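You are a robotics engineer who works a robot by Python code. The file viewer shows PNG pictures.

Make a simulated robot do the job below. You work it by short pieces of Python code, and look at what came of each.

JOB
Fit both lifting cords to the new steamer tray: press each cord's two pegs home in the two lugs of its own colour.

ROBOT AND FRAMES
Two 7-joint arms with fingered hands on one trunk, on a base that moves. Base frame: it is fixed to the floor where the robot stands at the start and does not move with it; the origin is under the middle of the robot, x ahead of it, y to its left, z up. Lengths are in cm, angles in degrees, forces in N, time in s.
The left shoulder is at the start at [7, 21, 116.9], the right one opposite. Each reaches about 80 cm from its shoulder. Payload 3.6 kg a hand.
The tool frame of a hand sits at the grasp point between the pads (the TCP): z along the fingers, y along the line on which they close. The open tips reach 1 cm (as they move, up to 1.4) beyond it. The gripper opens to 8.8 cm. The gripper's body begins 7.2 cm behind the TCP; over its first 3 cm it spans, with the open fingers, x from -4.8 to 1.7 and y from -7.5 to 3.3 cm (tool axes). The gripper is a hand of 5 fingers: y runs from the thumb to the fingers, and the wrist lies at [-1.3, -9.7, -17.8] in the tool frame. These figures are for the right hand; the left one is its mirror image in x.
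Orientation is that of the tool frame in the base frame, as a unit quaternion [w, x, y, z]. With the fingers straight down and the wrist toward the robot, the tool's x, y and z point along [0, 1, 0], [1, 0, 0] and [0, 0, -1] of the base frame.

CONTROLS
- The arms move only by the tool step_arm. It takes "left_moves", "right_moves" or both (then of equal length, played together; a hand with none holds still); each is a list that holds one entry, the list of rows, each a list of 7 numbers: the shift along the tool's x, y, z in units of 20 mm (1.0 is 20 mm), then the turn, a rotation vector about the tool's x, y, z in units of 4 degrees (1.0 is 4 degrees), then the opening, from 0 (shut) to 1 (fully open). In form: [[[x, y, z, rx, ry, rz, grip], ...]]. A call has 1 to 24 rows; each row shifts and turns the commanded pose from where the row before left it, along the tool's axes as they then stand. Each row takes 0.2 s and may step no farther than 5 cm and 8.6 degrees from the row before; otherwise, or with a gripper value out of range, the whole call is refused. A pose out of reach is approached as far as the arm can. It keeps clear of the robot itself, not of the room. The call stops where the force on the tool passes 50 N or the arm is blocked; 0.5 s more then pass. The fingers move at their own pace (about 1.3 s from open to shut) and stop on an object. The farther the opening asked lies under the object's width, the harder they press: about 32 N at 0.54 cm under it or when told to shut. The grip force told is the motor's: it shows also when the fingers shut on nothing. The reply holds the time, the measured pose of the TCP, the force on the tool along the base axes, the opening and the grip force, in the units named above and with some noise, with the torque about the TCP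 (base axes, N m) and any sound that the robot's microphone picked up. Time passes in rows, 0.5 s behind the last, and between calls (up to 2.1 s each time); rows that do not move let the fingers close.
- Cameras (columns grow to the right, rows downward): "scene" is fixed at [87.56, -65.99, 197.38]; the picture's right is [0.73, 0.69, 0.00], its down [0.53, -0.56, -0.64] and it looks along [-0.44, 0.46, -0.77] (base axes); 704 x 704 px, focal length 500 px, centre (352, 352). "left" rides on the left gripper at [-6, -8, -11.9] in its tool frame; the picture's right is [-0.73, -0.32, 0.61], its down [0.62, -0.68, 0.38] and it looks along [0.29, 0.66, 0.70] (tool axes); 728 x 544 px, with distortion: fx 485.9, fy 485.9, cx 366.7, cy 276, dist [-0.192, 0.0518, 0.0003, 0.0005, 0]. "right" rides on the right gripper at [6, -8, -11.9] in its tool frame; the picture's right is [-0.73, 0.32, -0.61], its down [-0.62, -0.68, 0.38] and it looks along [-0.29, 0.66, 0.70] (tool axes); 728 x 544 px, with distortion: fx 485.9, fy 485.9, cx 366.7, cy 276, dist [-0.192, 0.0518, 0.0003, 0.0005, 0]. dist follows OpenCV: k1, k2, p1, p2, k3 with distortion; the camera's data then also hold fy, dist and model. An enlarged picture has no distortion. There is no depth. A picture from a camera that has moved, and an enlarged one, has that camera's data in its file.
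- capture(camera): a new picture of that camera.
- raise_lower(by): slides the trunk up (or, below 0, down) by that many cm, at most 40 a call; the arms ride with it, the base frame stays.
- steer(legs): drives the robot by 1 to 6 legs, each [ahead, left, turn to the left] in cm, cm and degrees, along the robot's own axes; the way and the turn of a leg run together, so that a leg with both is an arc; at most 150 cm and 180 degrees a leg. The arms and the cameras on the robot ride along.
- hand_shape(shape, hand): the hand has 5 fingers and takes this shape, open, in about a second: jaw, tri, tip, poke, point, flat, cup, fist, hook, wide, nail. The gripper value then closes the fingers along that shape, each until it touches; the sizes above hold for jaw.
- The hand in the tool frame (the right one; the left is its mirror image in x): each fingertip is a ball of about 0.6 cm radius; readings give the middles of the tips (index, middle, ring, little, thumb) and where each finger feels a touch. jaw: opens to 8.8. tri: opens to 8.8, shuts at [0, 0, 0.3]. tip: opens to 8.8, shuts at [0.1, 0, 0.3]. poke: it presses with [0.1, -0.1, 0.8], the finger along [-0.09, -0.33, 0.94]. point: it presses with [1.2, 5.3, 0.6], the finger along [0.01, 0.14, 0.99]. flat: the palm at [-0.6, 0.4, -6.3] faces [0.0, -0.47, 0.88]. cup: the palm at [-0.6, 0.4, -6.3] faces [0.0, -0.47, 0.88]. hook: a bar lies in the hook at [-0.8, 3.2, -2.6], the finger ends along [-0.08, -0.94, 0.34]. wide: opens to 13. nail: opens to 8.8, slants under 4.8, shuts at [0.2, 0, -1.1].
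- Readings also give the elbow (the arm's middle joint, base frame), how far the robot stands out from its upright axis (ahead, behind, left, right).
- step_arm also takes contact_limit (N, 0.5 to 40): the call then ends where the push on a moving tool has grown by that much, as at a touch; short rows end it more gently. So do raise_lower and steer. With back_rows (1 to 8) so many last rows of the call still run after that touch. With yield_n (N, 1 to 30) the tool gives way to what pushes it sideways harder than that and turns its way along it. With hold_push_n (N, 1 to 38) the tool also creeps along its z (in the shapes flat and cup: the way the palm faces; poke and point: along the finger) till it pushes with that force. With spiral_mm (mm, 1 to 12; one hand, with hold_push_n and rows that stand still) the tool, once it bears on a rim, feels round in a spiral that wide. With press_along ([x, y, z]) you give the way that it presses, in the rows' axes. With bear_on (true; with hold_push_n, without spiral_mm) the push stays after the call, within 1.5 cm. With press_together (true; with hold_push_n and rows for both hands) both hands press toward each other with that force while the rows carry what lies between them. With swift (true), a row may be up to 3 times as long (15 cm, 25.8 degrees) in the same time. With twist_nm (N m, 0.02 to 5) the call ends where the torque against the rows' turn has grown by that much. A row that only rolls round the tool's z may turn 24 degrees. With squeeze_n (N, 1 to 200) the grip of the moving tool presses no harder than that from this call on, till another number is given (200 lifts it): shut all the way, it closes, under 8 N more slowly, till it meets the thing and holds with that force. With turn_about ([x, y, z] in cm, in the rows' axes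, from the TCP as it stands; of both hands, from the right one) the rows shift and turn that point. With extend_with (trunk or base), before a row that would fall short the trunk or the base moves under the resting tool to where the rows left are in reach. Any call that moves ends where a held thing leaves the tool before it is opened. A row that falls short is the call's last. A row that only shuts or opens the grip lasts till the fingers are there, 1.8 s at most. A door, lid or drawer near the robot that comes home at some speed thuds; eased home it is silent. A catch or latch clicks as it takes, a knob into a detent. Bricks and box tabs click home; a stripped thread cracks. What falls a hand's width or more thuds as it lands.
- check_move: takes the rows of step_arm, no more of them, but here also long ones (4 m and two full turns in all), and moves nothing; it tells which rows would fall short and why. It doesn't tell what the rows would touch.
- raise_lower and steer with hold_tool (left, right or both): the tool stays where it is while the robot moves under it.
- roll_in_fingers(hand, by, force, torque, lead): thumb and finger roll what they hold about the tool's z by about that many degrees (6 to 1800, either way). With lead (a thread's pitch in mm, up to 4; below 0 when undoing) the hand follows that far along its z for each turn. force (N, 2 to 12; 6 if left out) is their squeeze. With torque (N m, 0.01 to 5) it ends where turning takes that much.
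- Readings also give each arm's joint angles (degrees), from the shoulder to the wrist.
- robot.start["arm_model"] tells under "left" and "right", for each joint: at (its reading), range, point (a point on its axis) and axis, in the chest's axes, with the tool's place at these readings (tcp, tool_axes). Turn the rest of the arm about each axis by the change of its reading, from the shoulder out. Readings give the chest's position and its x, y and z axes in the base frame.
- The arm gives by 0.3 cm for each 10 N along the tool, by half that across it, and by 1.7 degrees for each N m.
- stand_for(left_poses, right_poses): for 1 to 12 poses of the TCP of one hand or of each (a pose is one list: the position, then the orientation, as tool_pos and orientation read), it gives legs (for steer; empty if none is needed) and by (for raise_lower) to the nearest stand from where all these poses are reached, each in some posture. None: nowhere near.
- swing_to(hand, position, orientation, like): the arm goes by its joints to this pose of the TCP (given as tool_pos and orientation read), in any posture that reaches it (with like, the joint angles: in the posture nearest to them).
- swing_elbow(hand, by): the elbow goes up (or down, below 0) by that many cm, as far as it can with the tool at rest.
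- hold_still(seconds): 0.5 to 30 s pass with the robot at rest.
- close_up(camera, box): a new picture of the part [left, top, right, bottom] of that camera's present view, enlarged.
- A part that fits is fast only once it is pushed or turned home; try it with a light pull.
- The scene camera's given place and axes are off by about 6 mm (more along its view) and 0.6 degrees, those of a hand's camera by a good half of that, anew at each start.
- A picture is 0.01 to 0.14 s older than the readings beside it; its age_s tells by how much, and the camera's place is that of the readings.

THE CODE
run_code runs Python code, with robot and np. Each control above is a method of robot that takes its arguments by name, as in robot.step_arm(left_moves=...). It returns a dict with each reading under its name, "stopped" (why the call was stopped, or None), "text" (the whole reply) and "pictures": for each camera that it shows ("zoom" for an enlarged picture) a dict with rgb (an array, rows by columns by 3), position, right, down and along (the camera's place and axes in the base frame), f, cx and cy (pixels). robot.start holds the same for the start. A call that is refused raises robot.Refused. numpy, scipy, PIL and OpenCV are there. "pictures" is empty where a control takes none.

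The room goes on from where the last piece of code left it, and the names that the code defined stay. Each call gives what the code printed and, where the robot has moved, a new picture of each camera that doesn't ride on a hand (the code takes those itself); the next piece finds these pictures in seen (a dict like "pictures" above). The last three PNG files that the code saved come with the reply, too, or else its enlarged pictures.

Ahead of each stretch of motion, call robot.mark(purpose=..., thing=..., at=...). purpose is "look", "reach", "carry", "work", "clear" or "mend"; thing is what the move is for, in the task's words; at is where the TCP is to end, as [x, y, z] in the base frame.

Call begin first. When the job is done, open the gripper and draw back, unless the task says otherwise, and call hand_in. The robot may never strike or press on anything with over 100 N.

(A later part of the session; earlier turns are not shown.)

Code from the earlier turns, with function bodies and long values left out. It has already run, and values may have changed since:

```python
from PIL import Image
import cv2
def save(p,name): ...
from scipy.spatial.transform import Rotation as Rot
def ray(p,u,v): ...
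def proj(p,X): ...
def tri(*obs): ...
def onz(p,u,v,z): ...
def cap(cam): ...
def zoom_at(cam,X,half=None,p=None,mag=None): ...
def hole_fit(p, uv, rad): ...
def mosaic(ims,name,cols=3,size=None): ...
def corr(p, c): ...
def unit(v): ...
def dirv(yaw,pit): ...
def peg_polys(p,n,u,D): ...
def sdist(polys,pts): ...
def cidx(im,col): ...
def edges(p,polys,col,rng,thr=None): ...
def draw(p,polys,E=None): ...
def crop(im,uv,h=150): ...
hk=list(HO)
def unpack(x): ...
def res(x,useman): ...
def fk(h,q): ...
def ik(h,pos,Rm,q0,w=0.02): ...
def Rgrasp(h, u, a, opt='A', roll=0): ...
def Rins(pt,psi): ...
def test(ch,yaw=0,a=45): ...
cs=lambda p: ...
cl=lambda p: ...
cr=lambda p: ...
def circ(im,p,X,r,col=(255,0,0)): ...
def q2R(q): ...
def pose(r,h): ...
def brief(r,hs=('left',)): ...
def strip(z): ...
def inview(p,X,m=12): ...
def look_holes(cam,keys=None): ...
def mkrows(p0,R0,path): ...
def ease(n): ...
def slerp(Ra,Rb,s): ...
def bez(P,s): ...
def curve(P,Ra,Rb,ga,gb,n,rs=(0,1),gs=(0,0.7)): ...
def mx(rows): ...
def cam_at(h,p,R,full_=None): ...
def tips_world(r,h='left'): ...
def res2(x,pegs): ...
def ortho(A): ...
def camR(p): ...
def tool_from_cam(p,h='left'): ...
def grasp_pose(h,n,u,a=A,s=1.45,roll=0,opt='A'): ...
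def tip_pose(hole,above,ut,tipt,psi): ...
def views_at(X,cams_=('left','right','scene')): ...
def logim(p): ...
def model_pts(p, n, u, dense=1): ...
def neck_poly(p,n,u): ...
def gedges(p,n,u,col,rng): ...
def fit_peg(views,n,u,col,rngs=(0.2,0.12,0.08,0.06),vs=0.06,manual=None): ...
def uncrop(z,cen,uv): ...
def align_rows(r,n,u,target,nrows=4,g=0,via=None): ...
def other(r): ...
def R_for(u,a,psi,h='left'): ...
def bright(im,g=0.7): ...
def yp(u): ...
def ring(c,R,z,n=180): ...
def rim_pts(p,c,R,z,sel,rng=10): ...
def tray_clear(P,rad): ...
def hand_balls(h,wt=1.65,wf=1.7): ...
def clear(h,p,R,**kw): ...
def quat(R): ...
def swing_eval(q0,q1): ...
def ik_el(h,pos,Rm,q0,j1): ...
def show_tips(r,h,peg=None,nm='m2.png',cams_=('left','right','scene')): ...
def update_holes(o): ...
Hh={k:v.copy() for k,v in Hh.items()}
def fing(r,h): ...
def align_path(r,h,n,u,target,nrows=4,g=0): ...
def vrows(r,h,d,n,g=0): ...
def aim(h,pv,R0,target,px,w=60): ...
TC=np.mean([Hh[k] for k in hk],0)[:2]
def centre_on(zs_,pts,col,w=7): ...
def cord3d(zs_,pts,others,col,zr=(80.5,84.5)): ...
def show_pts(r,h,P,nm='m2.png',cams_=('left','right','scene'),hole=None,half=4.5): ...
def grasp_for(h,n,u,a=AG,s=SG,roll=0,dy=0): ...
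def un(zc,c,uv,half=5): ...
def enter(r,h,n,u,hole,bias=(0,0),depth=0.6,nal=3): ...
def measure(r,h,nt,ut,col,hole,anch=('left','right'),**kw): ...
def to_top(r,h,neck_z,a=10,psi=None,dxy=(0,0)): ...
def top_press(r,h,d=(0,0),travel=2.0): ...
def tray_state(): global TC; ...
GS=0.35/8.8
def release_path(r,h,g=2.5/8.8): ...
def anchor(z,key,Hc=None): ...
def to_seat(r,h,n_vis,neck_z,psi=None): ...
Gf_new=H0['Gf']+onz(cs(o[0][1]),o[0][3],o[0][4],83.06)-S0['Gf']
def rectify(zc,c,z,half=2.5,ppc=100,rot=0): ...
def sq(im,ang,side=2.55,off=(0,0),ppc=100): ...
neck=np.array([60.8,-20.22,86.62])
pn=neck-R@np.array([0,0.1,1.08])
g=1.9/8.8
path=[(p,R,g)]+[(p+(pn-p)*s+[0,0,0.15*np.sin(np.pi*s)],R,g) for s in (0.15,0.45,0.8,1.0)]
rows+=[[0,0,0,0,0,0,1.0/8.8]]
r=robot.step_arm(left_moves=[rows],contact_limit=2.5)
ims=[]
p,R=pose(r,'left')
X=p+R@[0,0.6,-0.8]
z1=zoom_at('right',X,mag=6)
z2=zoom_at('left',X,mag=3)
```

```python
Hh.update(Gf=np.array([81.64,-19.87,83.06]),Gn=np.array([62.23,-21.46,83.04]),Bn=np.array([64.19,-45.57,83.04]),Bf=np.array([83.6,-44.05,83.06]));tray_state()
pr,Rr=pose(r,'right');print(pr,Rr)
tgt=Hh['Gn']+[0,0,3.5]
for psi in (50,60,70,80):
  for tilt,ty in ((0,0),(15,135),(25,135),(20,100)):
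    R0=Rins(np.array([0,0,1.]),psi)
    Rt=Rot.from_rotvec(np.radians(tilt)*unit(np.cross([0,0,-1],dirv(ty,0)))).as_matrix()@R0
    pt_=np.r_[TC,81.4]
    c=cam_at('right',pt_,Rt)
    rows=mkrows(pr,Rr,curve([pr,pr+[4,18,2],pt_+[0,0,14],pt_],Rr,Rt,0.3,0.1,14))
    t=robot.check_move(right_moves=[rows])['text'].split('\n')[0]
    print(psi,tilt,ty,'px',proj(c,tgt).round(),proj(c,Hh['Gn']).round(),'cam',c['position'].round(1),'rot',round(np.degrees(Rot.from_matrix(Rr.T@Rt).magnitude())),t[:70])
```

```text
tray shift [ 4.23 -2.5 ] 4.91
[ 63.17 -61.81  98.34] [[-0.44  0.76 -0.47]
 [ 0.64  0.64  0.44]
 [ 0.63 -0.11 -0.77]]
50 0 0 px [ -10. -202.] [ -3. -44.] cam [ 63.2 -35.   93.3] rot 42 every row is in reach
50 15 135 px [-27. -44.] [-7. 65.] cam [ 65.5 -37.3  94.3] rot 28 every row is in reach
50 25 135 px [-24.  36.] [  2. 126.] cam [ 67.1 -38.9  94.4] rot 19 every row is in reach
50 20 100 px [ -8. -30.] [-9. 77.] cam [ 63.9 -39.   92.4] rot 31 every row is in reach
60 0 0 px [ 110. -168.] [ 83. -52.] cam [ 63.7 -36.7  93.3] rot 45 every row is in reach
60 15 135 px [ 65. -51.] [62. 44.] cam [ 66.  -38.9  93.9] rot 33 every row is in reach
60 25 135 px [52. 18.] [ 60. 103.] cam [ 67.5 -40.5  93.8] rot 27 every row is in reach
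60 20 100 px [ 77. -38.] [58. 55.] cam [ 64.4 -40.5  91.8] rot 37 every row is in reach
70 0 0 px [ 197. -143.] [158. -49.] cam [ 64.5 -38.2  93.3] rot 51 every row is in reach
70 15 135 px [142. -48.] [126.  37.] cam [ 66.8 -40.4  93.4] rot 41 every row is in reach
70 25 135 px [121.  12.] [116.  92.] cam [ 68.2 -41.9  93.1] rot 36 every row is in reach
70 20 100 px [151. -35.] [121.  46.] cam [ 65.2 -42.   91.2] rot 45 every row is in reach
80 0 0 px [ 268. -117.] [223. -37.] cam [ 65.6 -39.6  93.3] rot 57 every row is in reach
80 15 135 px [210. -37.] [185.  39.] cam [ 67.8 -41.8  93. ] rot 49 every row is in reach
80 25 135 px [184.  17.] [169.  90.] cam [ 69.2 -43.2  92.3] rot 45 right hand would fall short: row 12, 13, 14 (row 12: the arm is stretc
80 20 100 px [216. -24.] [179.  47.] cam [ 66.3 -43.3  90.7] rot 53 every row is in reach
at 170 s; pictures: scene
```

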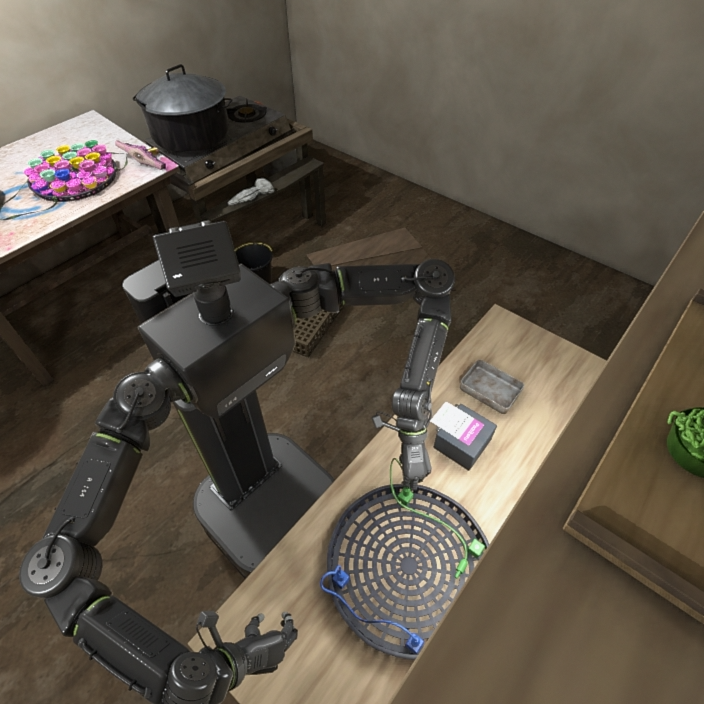

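```python
for psi,tilt,ty in ((62,33,135),(65,33,125),(65,35,120),(60,36,130),(66,30,120)):
    R0=Rins(np.array([0,0,1.]),psi)
    Rt=Rot.from_rotvec(np.radians(tilt)*unit(np.cross([0,0,-1],dirv(ty,0)))).as_matrix()@R0
    tips=np.array([[0.72,0.75,0.35],[-0.72,0.7,0.35],[0,-0.55,0.25]])@Rt.T;j=tips[:,2].argmin()
    pt_=np.r_[TC,80.5+0.58]-tips[j]
    c=cam_at('right',pt_,Rt)
    rows=mkrows(pr,Rr,curve([pr,pr+[4,18,2],pt_+[0,0,14],pt_-[0,0,0.5]],Rr,Rt,0.3,0.1,14))
    t=robot.check_move(right_moves=[rows])['text'].split('\n')[0]
    print(psi,tilt,ty,'px',proj(c,tgt).round(),'cam',c['position'].round(1),'wrist',(pt_+Rt@[-1.3,-9.7,-17.8]).round(1),'tips z',tips[:,2].round(2),t[:60])
    print('   ',clear('right',pt_,Rt,wt=0.55,wf=0.7))
# blue cord heights
zc=cs(zoom_at('scene',np.array([73,-46,84.]),mag=5));save(zc,'a.png')
zr=cap('right')[0];Image.fromarray(cv2.resize(bright(zr['rgb']),None,fx=1.6,fy=1.6,interpolation=cv2.INTER_CUBIC)).save('b.png');zr=cr(zr)
```

```text
62 33 135 px [85. 68.] cam [ 68.1 -42.4  93.5] wrist [ 75.1 -48.8  94.3] tips z [ 0.2  -0.56 -0.3 ] every row is in reach
    {'thumb': 0.31, 'index': 0.78, 'middle': 0.07, 'ring': 1.47, 'little': 1.38, 'cam': 8.87}
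65 33 125 px [105.  63.] cam [ 67.1 -43.4  92.2] wrist [ 74.2 -49.8  93.2] tips z [ 0.25 -0.44 -0.36] every row is in reach
    {'thumb': 0.14, 'index': 0.71, 'middle': 0.07, 'ring': 1.71, 'little': 1.66, 'cam': 7.28}
65 35 120 px [104.  71.] cam [ 66.7 -43.9  91.4] wrist [ 73.7 -50.4  92.3] tips z [ 0.3  -0.39 -0.39] every row is in reach
    {'thumb': 0.06, 'index': 0.7, 'middle': 0.07, 'ring': 1.61, 'little': 1.66, 'cam': 6.45}
60 36 130 px [72. 88.] cam [ 67.8 -42.9  93. ] wrist [ 74.6 -49.6  93.4] tips z [ 0.27 -0.54 -0.31] every row is in reach
    {'thumb': 0.28, 'index': 0.82, 'middle': 0.07, 'ring': 1.4, 'little': 1.22, 'cam': 8.24}
66 30 120 px [116.  42.] cam [ 66.3 -43.3  91.9] wrist [ 73.3 -49.6  93.5] tips z [ 0.21 -0.39 -0.38] every row is in reach
    {'thumb': 0.07, 'index': 0.61, 'middle': 0.06, 'ring': 1.88, 'little': 1.99, 'cam': 6.89}
at 170 s; pictures: scene, a.png, b.png
```

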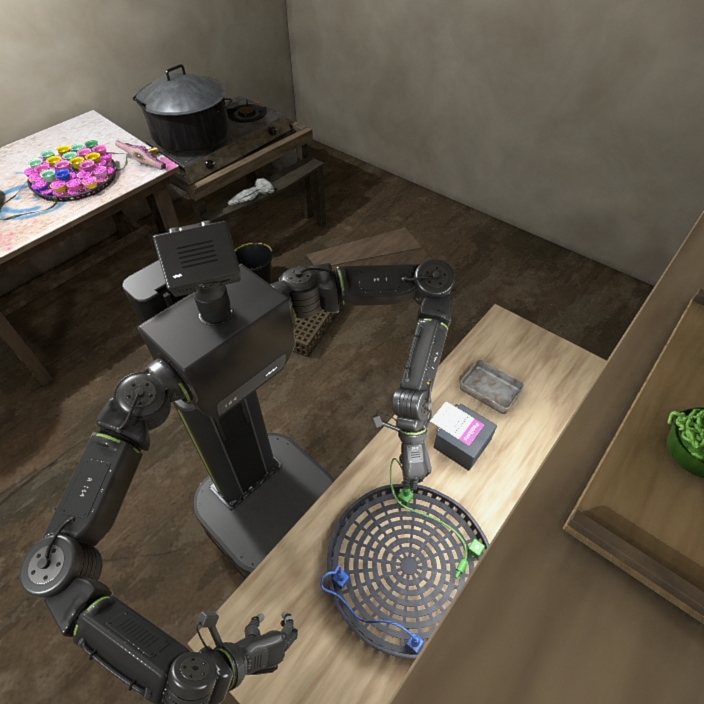

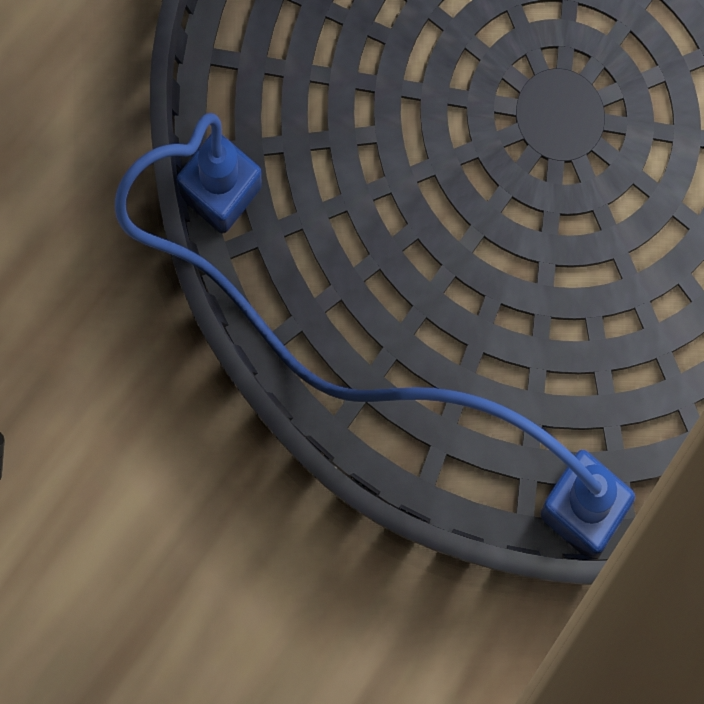

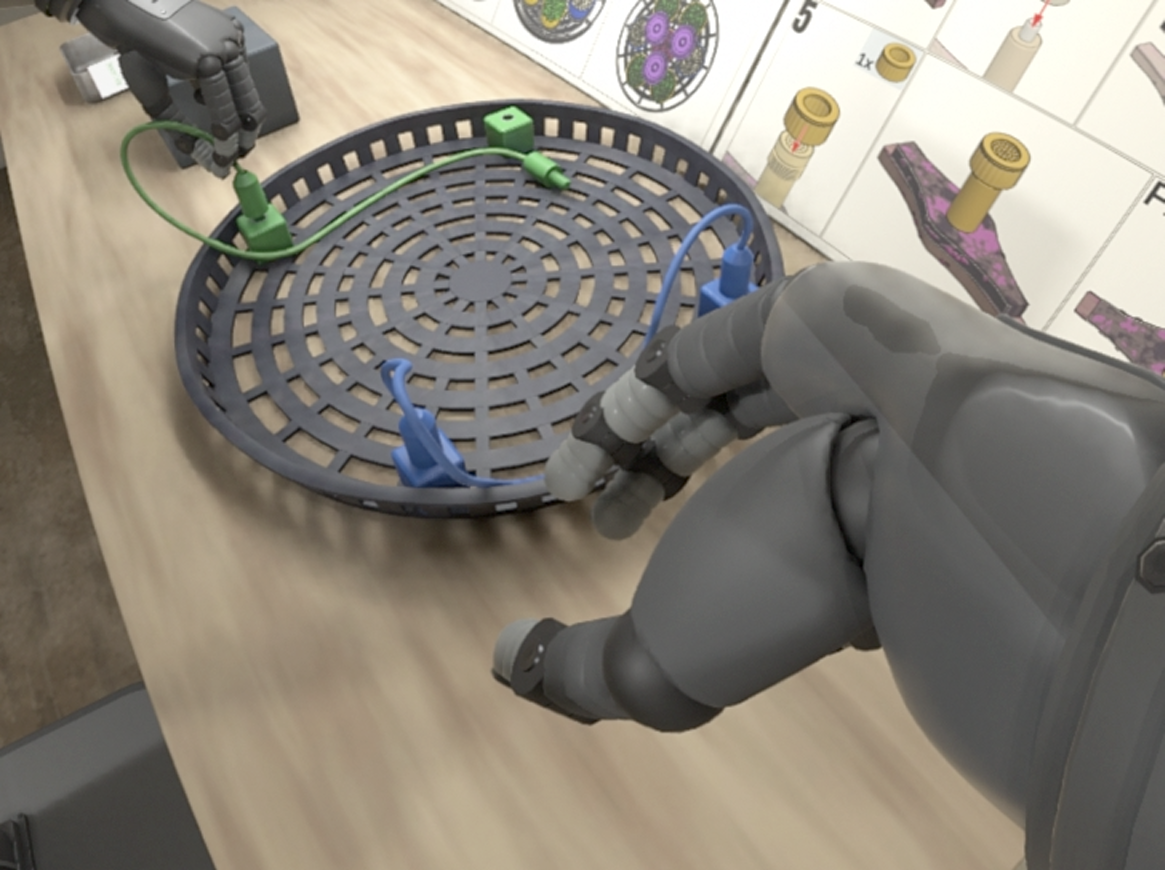

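```python
psi,tilt,ty=63,33,131
R0=Rins(np.array([0,0,1.]),psi)
Rt=Rot.from_rotvec(np.radians(tilt)*unit(np.cross([0,0,-1],dirv(ty,0)))).as_matrix()@R0
tips=np.array([[0.72,0.85,0.35],[-0.72,0.8,0.35],[0,-0.7,0.25]])@Rt.T
ctc=0.7*tips[1]+0.3*tips[2]
pt_=np.r_[TC+[-0.1,0.15]-ctc[:2],80.5+0.58-tips[:,2].min()]
gR=0.5/8.8
path=curve([pr,pr+[4,16,2],pt_+[0,0,13],pt_+[0,0,0.9]],Rr,Rt,2.9/8.8,gR,13)
rows=mkrows(pr,Rr,path);print(mx(rows),robot.check_move(right_moves=[rows])['text'].split('\n')[0])
print([tuple(q[0].round(1)) for q in path])
robot.mark(purpose='mend',thing='steamer tray',at=[float(a) for a in pt_])
r=robot.step_arm(right_moves=[rows]);brief(r,('right',));other(r)
if r['stopped'] is None:
    p_,R_=pose(r,'right');print('lowest tip',tips_world(r,'right')[[0,1,4]])
    r=robot.step_arm(right_moves=[[[0,0,0,0,0,0,gR]]*5],hold_push_n=9,press_along=[float(a) for a in R_.T@[0,0,-1.]],bear_on=True)
    brief(r,('right','left'));fing(r,'right');fing(r,'left');other(r)
show_pts(r,'left',[Hh['Gn']+[0,0,3.55]],hole='Gn')
save(cap('left')[0],'a.png')
```

```text
(np.float64(4.01), np.float64(2.81)) every row is in reach
[(np.float64(63.6), np.float64(-60.0), np.float64(98.5)), (np.float64(64.3), np.float64(-57.3), np.float64(98.7)), (np.float64(65.3), np.float64(-54.0), np.float64(98.7)), (np.float64(66.3), np.float64(-50.3), np.float64(98.4)), (np.float64(67.5), np.float64(-46.6), np.float64(97.7)), (np.float64(68.7), np.float64(-43.0), np.float64(96.5)), (np.float64(69.8), np.float64(-39.8), np.float64(94.8)), (np.float64(70.7), np.float64(-37.2), np.float64(92.8)), (np.float64(71.5), np.float64(-35.2), np.float64(90.5)), (np.float64(71.9), np.float64(-33.9), np.float64(88.0)), (np.float64(72.2), np.float64(-33.2), np.float64(85.8)), (np.float64(72.3), np.float64(-32.9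), np.float64(83.8)), (np.float64(72.4), np.float64(-32.8), np.float64(82.5))]
t 173.0 stopped None
right [72.44, -32.68, 82.54] [-0.235, 0.223, 0.932, 0.164] F [-0.6, -0.6, -0.2] T [0.03, -0.01, -0.03] w 0.45 ff 0.1 q [62.8, 7.1, -66.9, 29.4, 120.1, -64.5, -53.9] elbow [47.72, -56.01, 103.54]
['clock: 173.0']
lowest tip [[ 72.24 -31.61  82.75]
 [ 73.38 -32.13  82.04]
 [ 71.93 -33.22  82.16]]
t 174.7 stopped None
right [72.49, -32.57, 81.57] [-0.233, 0.221, 0.932, 0.167] F [-2.0, -0.9, 11.4] T [0.03, -0.02, 0.05] w 0.61 ff 0.0 q [63.5, 2.6, -65.5, 19.6, 120.8, -66.9, -59.5] elbow [47.97, -53.73, 104.07]
left [60.74, -20.1, 87.72] [0.004, 0.901, 0.433, -0.016] F [0.4, -0.1, -1.2] T [0.03, -0.02, 0.03] w 0.39 ff 0.8 q [93.5, 53.9, -116.1, 117.4, 56.6, -36.5, 42.2] elbow [39.97, 10.45, 116.69]
tips [[0.63, 0.85, 0.34], [-0.72, 0.77, 0.3], [0.1, -0.9, 0.27]] touch [None, [-1.04, 0.6, 0.87], None, None, [-0.38, -1.02, 0.89]]
tips [[-0.65, 0.71, 0.51], [0.76, 0.58, 0.27], [-0.04, -0.87, 0.18]] touch None
['clock: 174.7']
at 175 s; pictures: scene, m2.png, a.png
```

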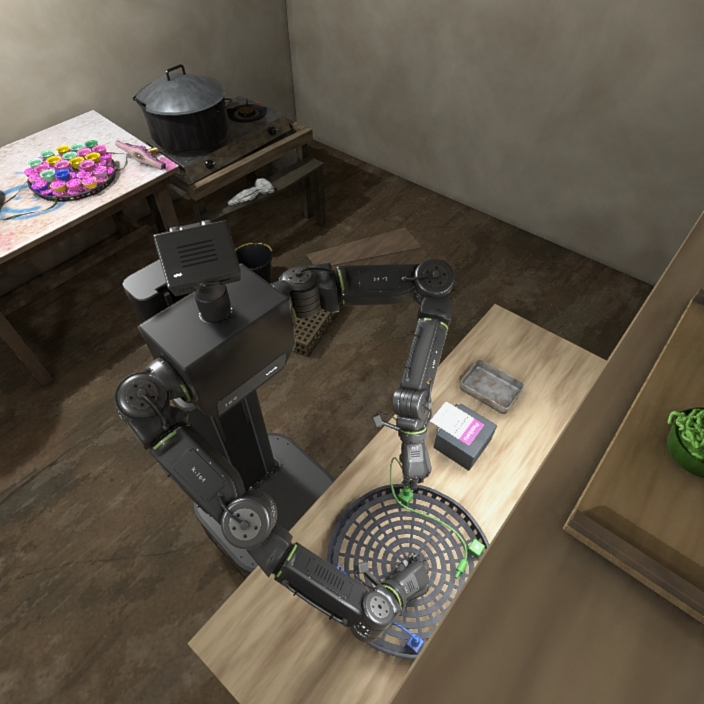

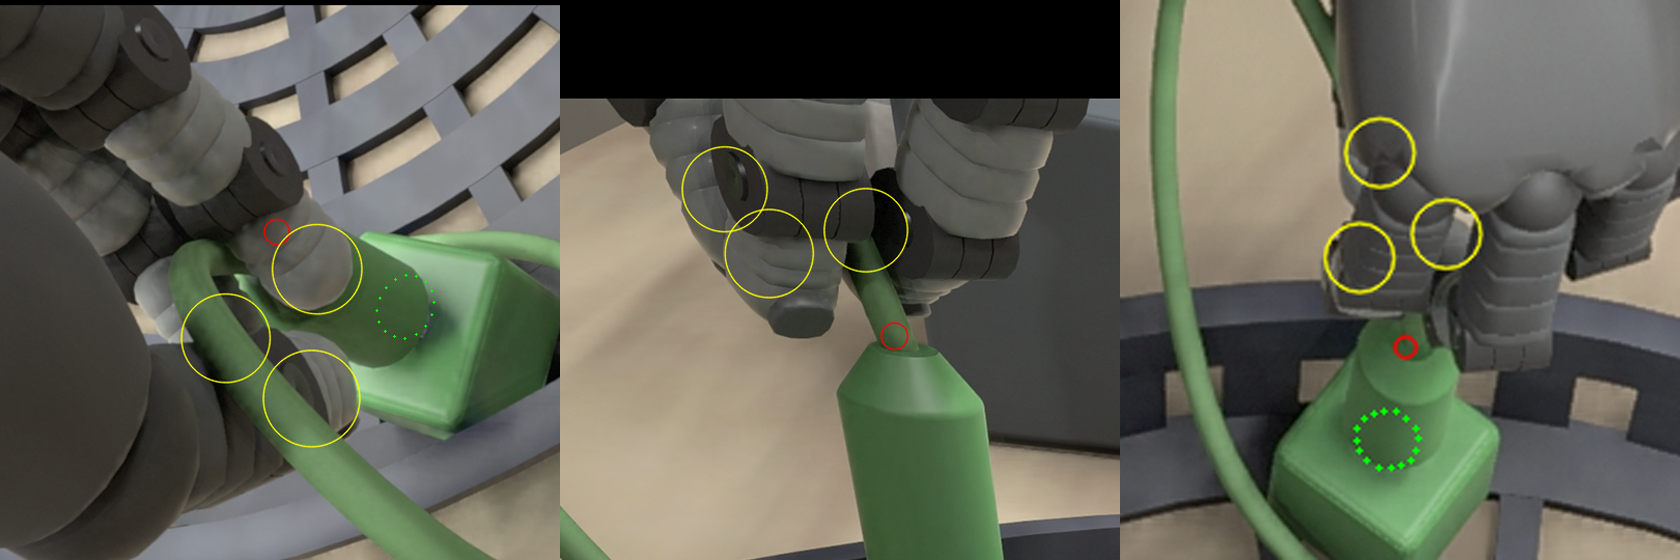

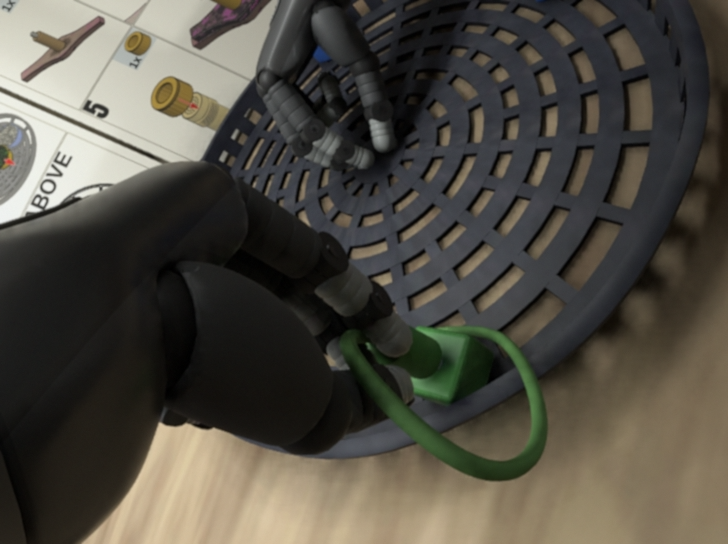

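```python
pl,Rl=pose(r,'left');pr,Rr=pose(r,'right')
neck=np.array([62.2,-21.3,86.62]);d1=(pl+Rl@[0,0.1,1.08])-neck;d1[2]=-0.03;print(d1)
S=np.diff(np.r_[0,0,0,ease(6)])
rr=[[*map(float,Rr.T@(d1*s)/2),0,0,0,gR] for s in S]
gl=2.5/8.8
ll=[[0,0,0,0,0,0,gl] for s in S]
robot.mark(purpose='mend',thing='steamer tray',at=[float(a) for a in pr+d1])
r=robot.step_arm(left_moves=[ll],right_moves=[rr])
brief(r,('right','left'));fing(r,'right');fing(r,'left');other(r)
for k in hk: Hh[k]=Hh[k]+np.r_[d1[:2],0]
show_pts(r,'left',[Hh['Gn']+[0,0,3.55]],hole='Gn')
ims=[]
for k in ('Gf','Gn'):
    zc=cs(zoom_at('scene',Hh[k],mag=6));ims.append(sq(rectify(zc,Hh[k],83.05),6))
for cam,c_ in (('right',cr),('left',cl)):
    zc=c_(zoom_at(cam,Hh['Gn'],mag=3.5 if cam=='right' else 2.5));ims.append(sq(rectify(zc,Hh['Gn'],83.05),6))
mosaic(ims,'a.png',4);print(Hh)
```

```text
[-1.41  1.11 -0.03]
t 178.5 stopped None
right [71.15, -31.62, 81.76] [-0.23, 0.224, 0.932, 0.167] F [2.6, -1.1, 10.4] T [-0.04, -0.01, -0.02] w 0.65 ff 0.1 q [60.1, 9.2, -67.1, 36.5, 118.4, -60.6, -51.0] elbow [47.13, -57.21, 102.49]
left [60.87, -20.16, 87.57] [0.005, 0.901, 0.433, -0.015] F [-0.7, 0.7, 1.4] T [0.01, -0.03, 0.0] w 2.55 ff 0.0 q [93.3, 53.8, -116.0, 117.3, 56.4, -36.5, 42.4] elbow [40.26, 10.36, 116.54]
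tips [[0.63, 0.85, 0.34], [-0.62, 0.88, 0.36], [0.1, -0.9, 0.27]] touch [None, [-1.0, 0.73, 1.01], None, None, [-0.36, -1.07, 0.84]]
tips [[-0.75, 1.73, 0.42], [0.8, 1.69, 0.25], [0.05, -1.85, 0.15]] touch [None, [0.37, 1.53, 0.9], None, None, None]
['clock: 178.5']
{'Gf': array([ 80.23, -18.76,  83.06]), 'Gn': array([ 60.82, -20.35,  83.04]), 'Bn': array([ 62.78, -44.46,  83.04]), 'Bf': array([ 82.19, -42.94,  83.06])}
at 178 s; pictures: scene, m2.png, a.png
```

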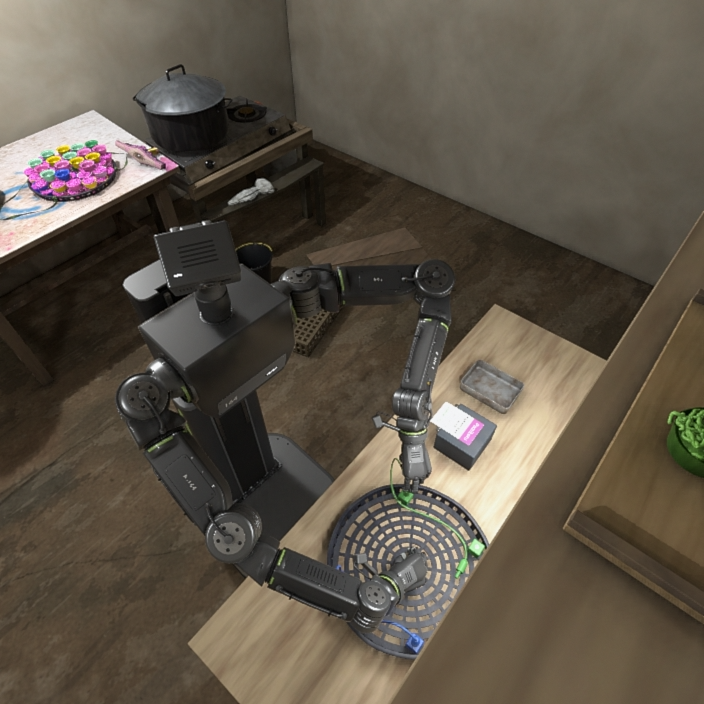

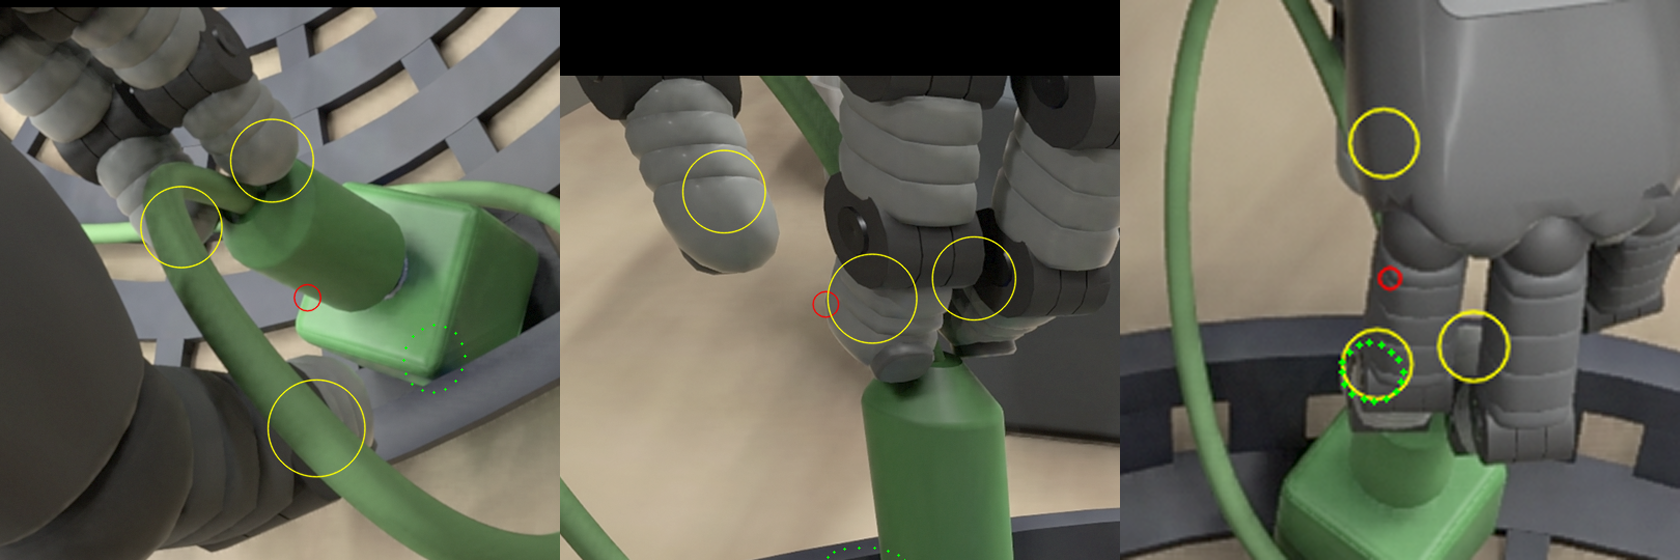

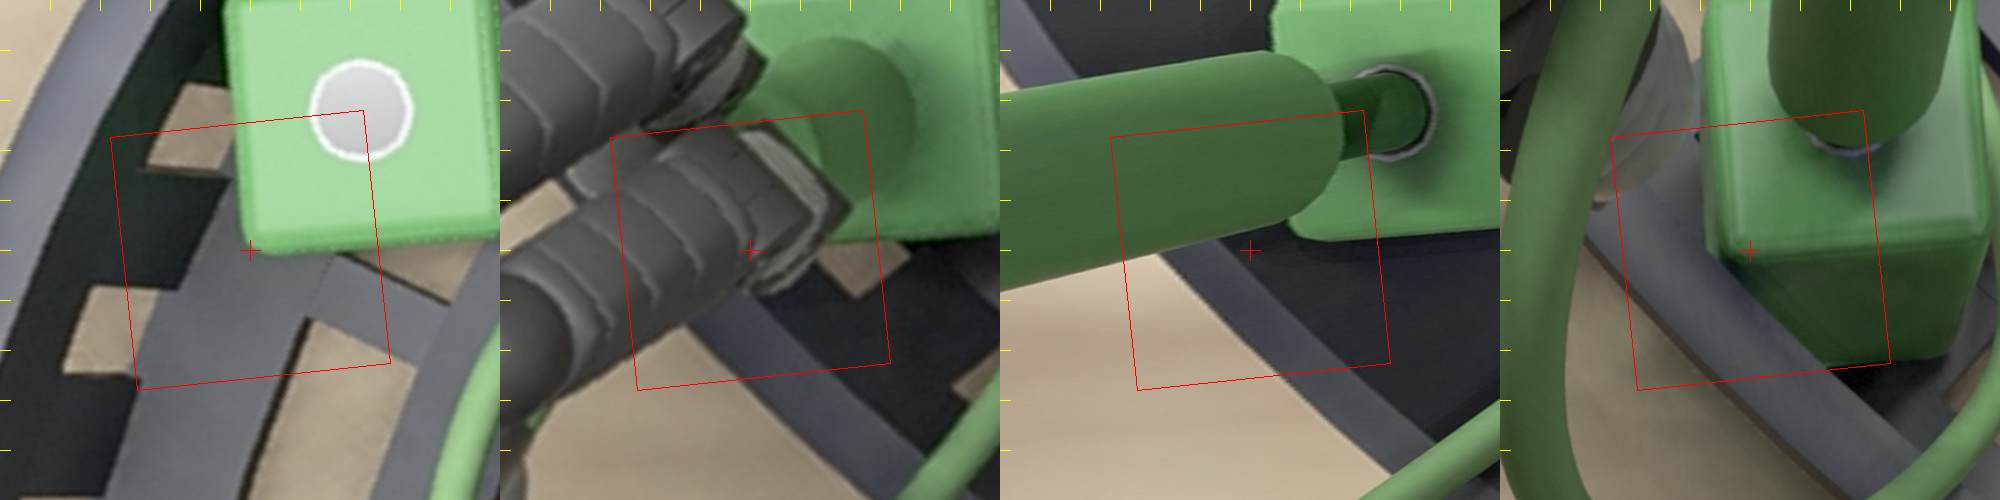

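```python
Hh.update(Gf=np.array([81.64,-19.87,83.06]),Gn=np.array([62.23,-21.45,83.04]),Bn=np.array([64.19,-45.57,83.04]),Bf=np.array([83.6,-44.05,83.06]))
pl,Rl=pose(r,'left');pc=np.array([60.8,-20.14,87.66])
neck=np.array([62.2,-21.42,86.62]);pn=neck-Rl@[0,0.1,1.3];print(pn)
path=[(pc+[0,0,0.35],Rl,gl)]+[(pc+(pn-pc)*[s,s,0]+[0,0,0.45-0.19*s*s],Rl,gl) for s in (0.12,0.35,0.62,0.86,1.0)]
rows=mkrows(pc,Rl,path)
robot.mark(purpose='mend',thing='green cord, first peg',at=[float(a) for a in pn])
r=robot.step_arm(left_moves=[rows],contact_limit=5)
brief(r,('right','left'));fing(r,'right');fing(r,'left');other(r)
show_pts(r,'left',[neck],hole='Gn')
def rect4(k,keys=('Gf',)):
    ims=[]
    for kk in tuple(keys)+(k,):
        zc=cs(zoom_at('scene',Hh[kk],mag=6));ims.append(sq(rectify(zc,Hh[kk],83.05),6))
    for z in views_at(Hh[k],('right','left')): ims.append(sq(rectify(z,Hh[k],83.05),6))
    mosaic(ims,'a.png',4)
rect4('Gn')
```

```text
[ 62.15 -21.33  87.92]
t 180.3 stopped None
right [71.1, -31.57, 81.56] [-0.23, 0.224, 0.932, 0.167] F [-1.2, -1.7, 10.9] T [0.0, -0.04, -0.01] w 0.71 ff 0.1 q [59.9, 9.3, -67.1, 36.8, 118.4, -60.6, -51.1] elbow [47.25, -57.1, 102.28]
left [62.08, -21.42, 87.82] [0.004, 0.901, 0.433, -0.016] F [-0.1, -0.2, 0.4] T [0.01, 0.01, 0.0] w 2.57 ff 0.0 q [93.2, 50.7, -115.0, 114.3, 58.3, -36.6, 41.9] elbow [41.39, 9.36, 117.03]
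tips [[0.63, 0.85, 0.34], [-0.67, 0.68, 0.2], [0.13, -0.86, 0.16]] touch [None, [-1.05, 0.49, 0.88], None, None, [-0.51, -0.93, 0.89]]
tips [[-0.75, 1.73, 0.42], [0.75, 1.83, 0.31], [0.05, -1.85, 0.15]] touch None
['clock: 180.3']
at 180 s; pictures: scene, m2.png, a.png
```

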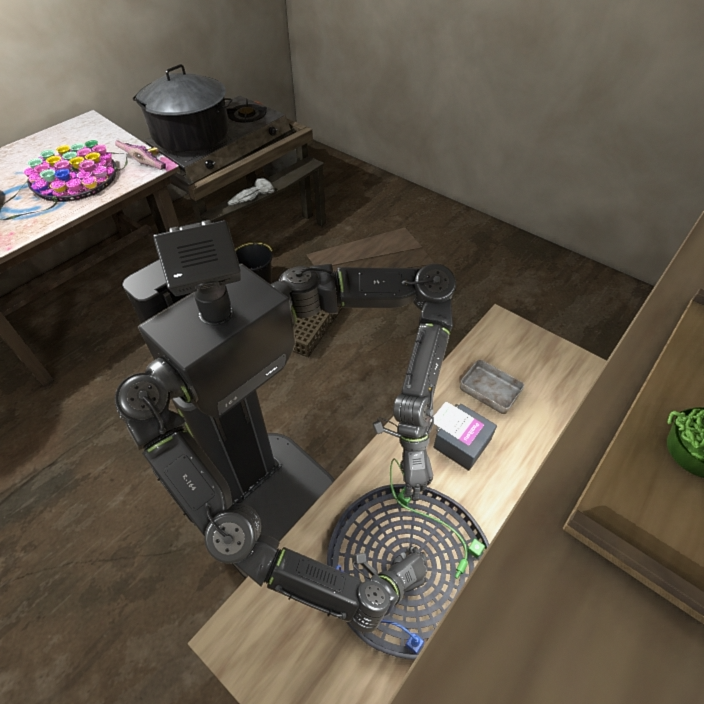

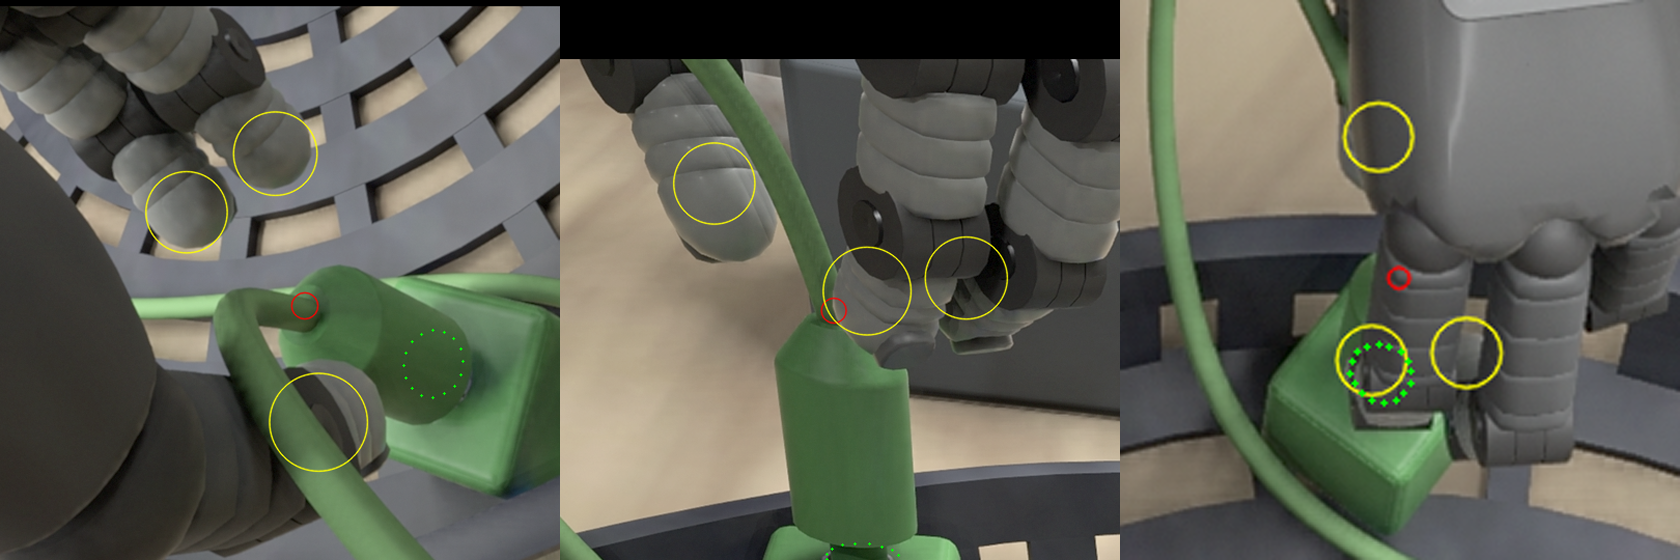

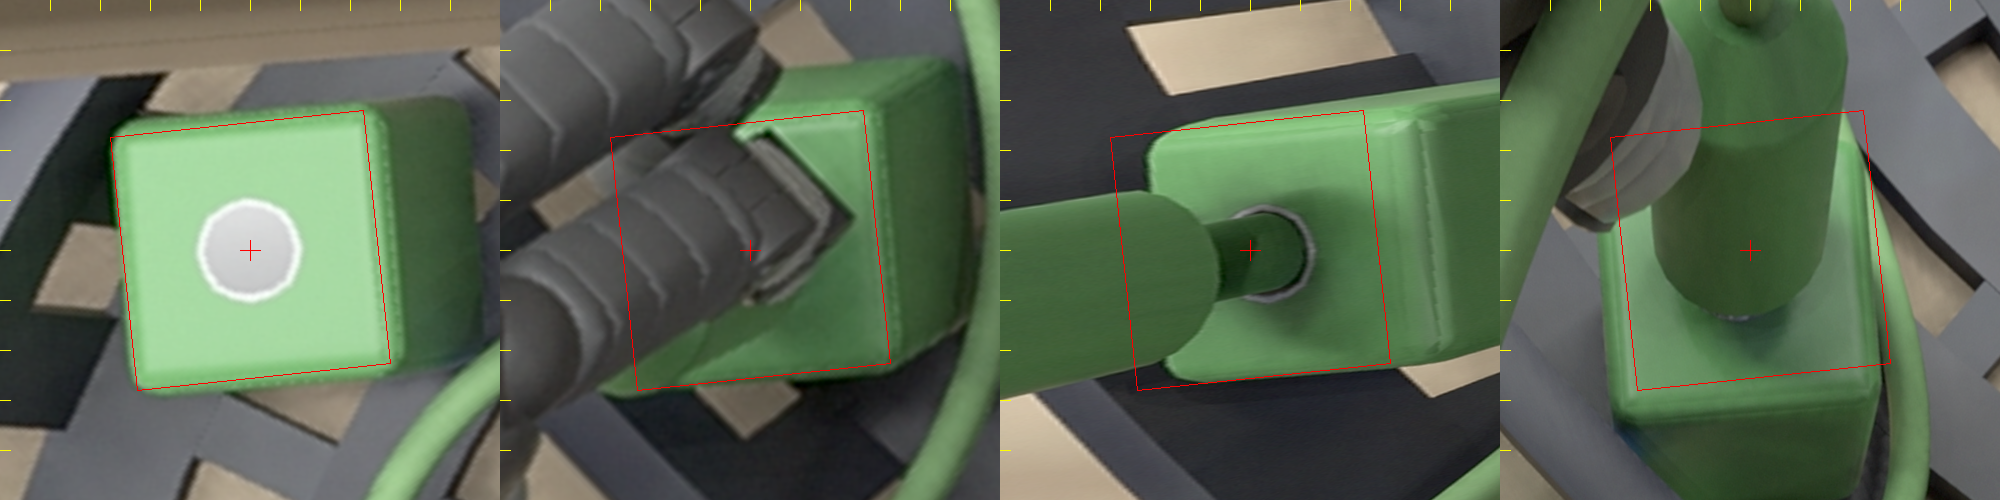

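```python
robot.mark(purpose='work',thing='green cord, first peg',at=[62.15,-21.33,86.9])
rows=[[0,0,0,0,0,0,1.1/8.8],[0,0,0,0,0,0,GS],[0,0,0,0,0,0,GS]]+vrows(r,'left',[0,0,-0.9],5,g=GS)
r=robot.step_arm(left_moves=[rows],contact_limit=8,squeeze_n=40)
brief(r,('right','left'));fing(r,'left');other(r)
show_pts(r,'left',[neck],hole='Gn');rect4('Gn')
```

```text
t 183.5 stopped stopped in row 8 (left hand): the force on the tool changed by as much as was asked; the commanded pose now lies on the row's line, as far along as the tool got
right [71.14, -31.76, 81.76] [-0.229, 0.224, 0.932, 0.168] F [1.1, 0.2, 2.9] T [-0.03, -0.01, 0.02] w 0.47 ff 0.2 q [60.2, 9.4, -67.0, 36.8, 118.2, -60.6, -50.8] elbow [47.2, -57.6, 102.2]
left [62.16, -21.51, 87.61] [0.006, 0.9, 0.435, -0.014] F [-3.7, 3.1, 4.2] T [-0.02, -0.04, 0.03] w 0.02 ff 1.2 q [92.5, 50.6, -114.8, 114.1, 57.5, -36.5, 42.2] elbow [41.2, 9.12, 116.53]
tips [[-0.7, 0.1, 0.23], [0.85, -0.38, -0.16], [-0.08, 0.31, -0.09]] touch None
['clock: 183.5', "stopped in row 8 (left hand): the force on the tool changed by as much as was asked; the commanded pose now lies on the row's line, as far along as the tool got"]
at 183 s; pictures: scene, m2.png, a.png
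```

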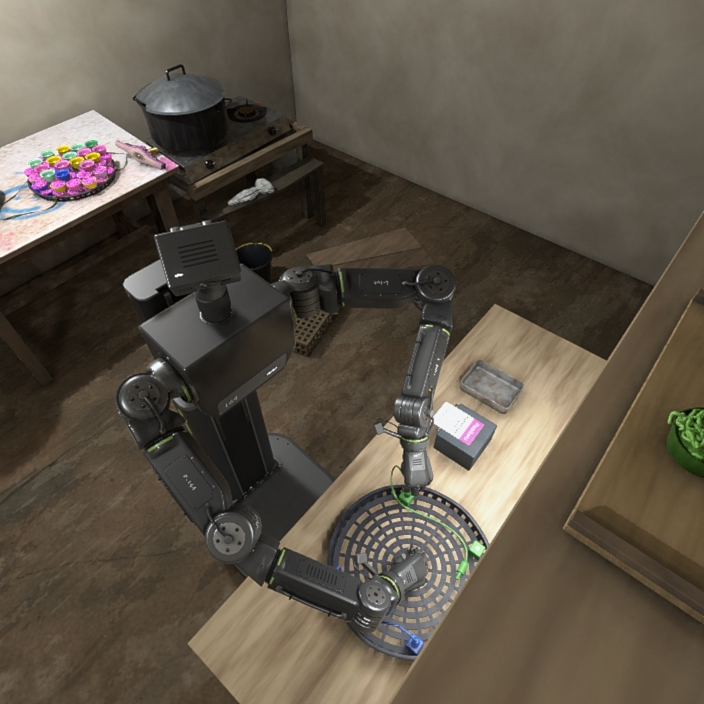

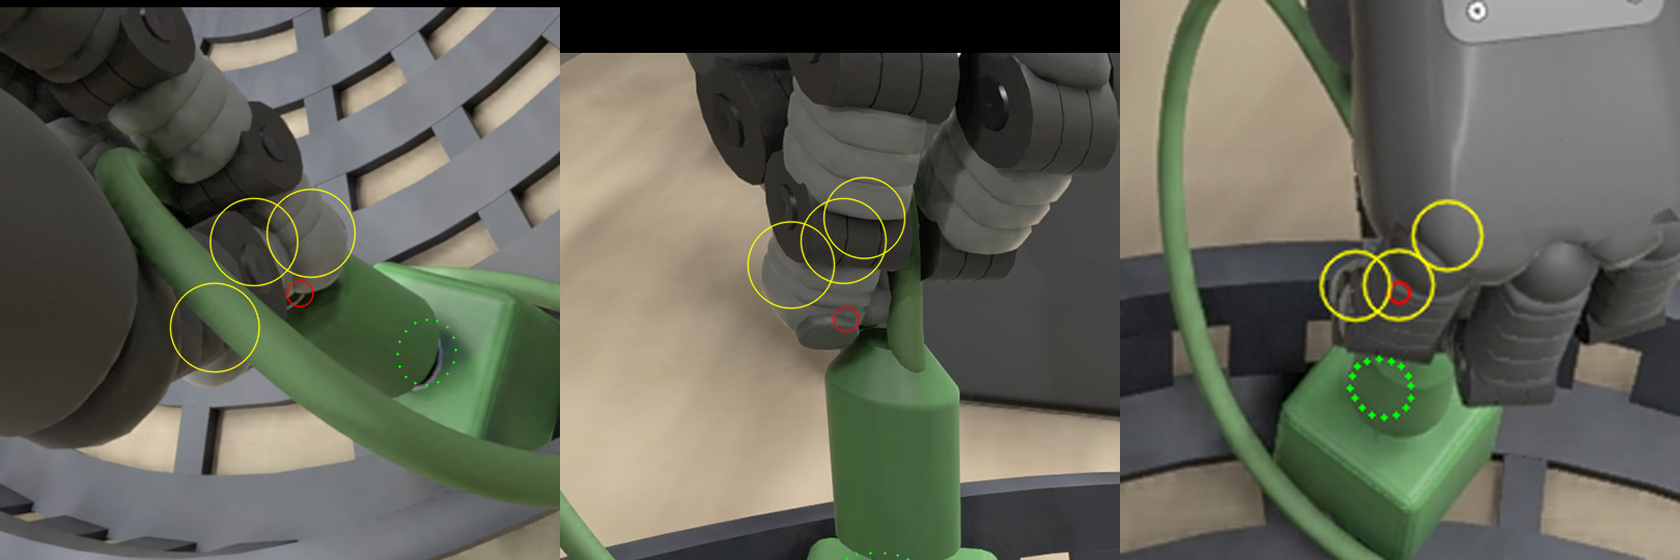

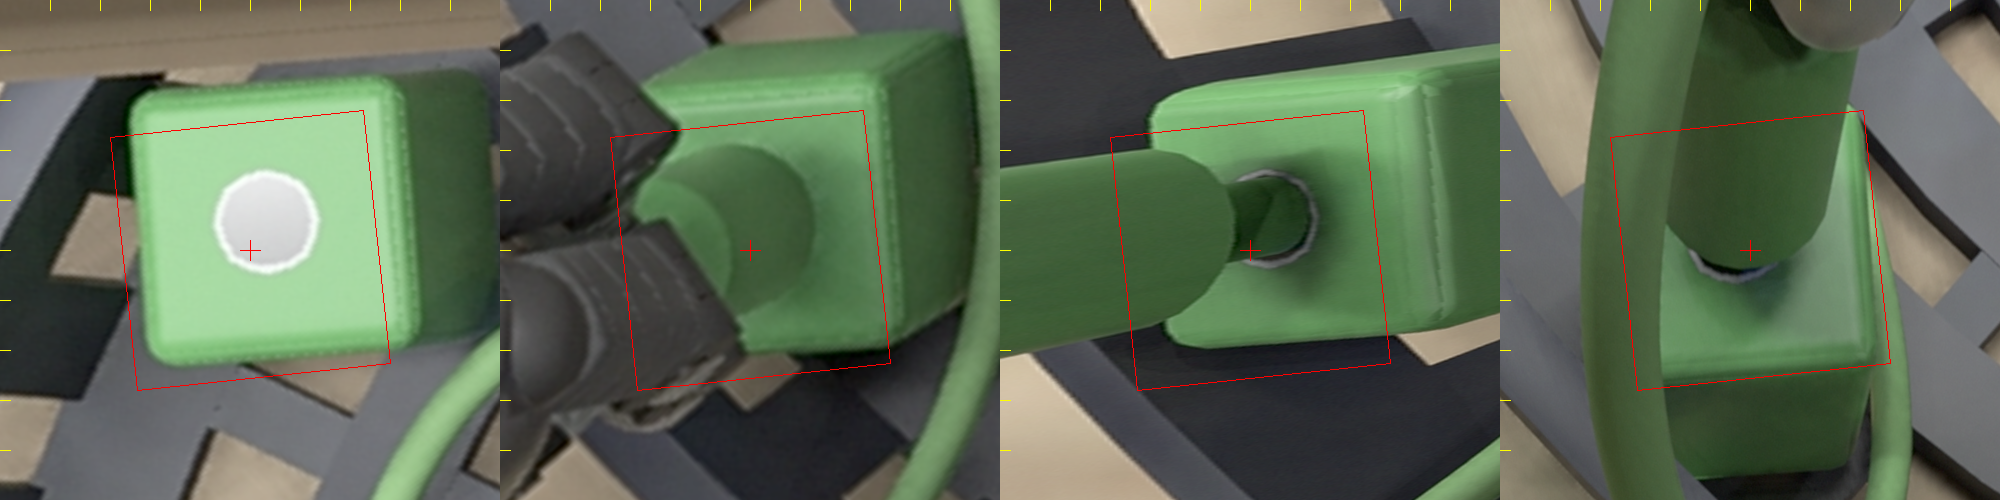

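```python
p_,R_=pose(r,'right')
robot.mark(purpose='mend',thing='steamer tray',at=[float(a) for a in p_])
r=robot.step_arm(right_moves=[[[0,0,0,0,0,0,gR]]*2],hold_push_n=13,press_along=[float(a) for a in R_.T@[0,0,-1.]],bear_on=True)
brief(r,('right','left'))
for k in hk: Hh[k]=Hh[k]+[0.3,-0.17,0]
pl,Rl=pose(r,'left')
neck=np.array([62.47,-21.56,86.62]);pn=neck-Rl@[0,0.05,1.3];print(pn)
path=[(pl+[0,0,0.25],Rl,0.9/8.8),(pl+[0,0,0.5],Rl,gl),(pl+[0,0,0.5],Rl,gl),((pl+pn)/2+[0,0,0.35],Rl,gl),(pn,Rl,gl)]
rows=mkrows(pl,Rl,path);rows[2]=[0,0,0,0,0,0,gl]
robot.mark(purpose='mend',thing='green cord, first peg',at=[float(a) for a in pn])
r=robot.step_arm(left_moves=[rows])
brief(r,('right','left'));fing(r,'right');fing(r,'left');other(r)
show_pts(r,'left',[neck],hole='Gn');rect4('Gn')
```

```text
t 184.5 stopped None
right [71.16, -31.71, 81.66] [-0.229, 0.224, 0.932, 0.168] F [1.3, -1.0, 8.2] T [-0.04, 0.02, -0.05] w 0.63 ff 0.1 q [60.2, 8.8, -66.7, 35.4, 118.3, -61.1, -51.7] elbow [47.13, -57.24, 102.3]
left [62.12, -21.52, 87.62] [0.006, 0.9, 0.435, -0.014] F [-2.9, 3.0, 4.1] T [0.01, -0.01, 0.0] w 0.02 ff 0.2 q [92.4, 50.6, -114.8, 114.0, 57.5, -36.5, 42.2] elbow [41.37, 8.74, 116.44]
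[ 62.46 -21.5   87.92]
t 186.0 stopped None
right [71.15, -31.75, 81.65] [-0.23, 0.222, 0.932, 0.168] F [-1.0, -1.8, 14.3] T [-0.04, 0.0, 0.04] w 0.63 ff 0.1 q [60.3, 8.5, -66.6, 34.8, 118.4, -61.3, -51.9] elbow [47.54, -56.63, 102.59]
left [62.5, -21.44, 87.67] [0.005, 0.901, 0.434, -0.016] F [-0.2, 0.5, 0.2] T [0.02, -0.03, 0.0] w 2.6 ff 0.2 q [92.7, 50.2, -114.7, 113.3, 58.8, -36.4, 41.2] elbow [41.35, 9.06, 116.56]
tips [[0.63, 0.85, 0.34], [-0.79, 0.87, 0.27], [0.06, -0.94, 0.09]] touch [None, [-1.02, 0.77, 0.91], None, None, [-0.34, -1.11, 0.85]]
tips [[-0.7, 1.93, 0.32], [0.68, 1.85, 0.28], [0.08, -2.04, 0.28]] touch None
['clock: 186.0']
at 187 s; pictures: scene, m2.png, a.png
```

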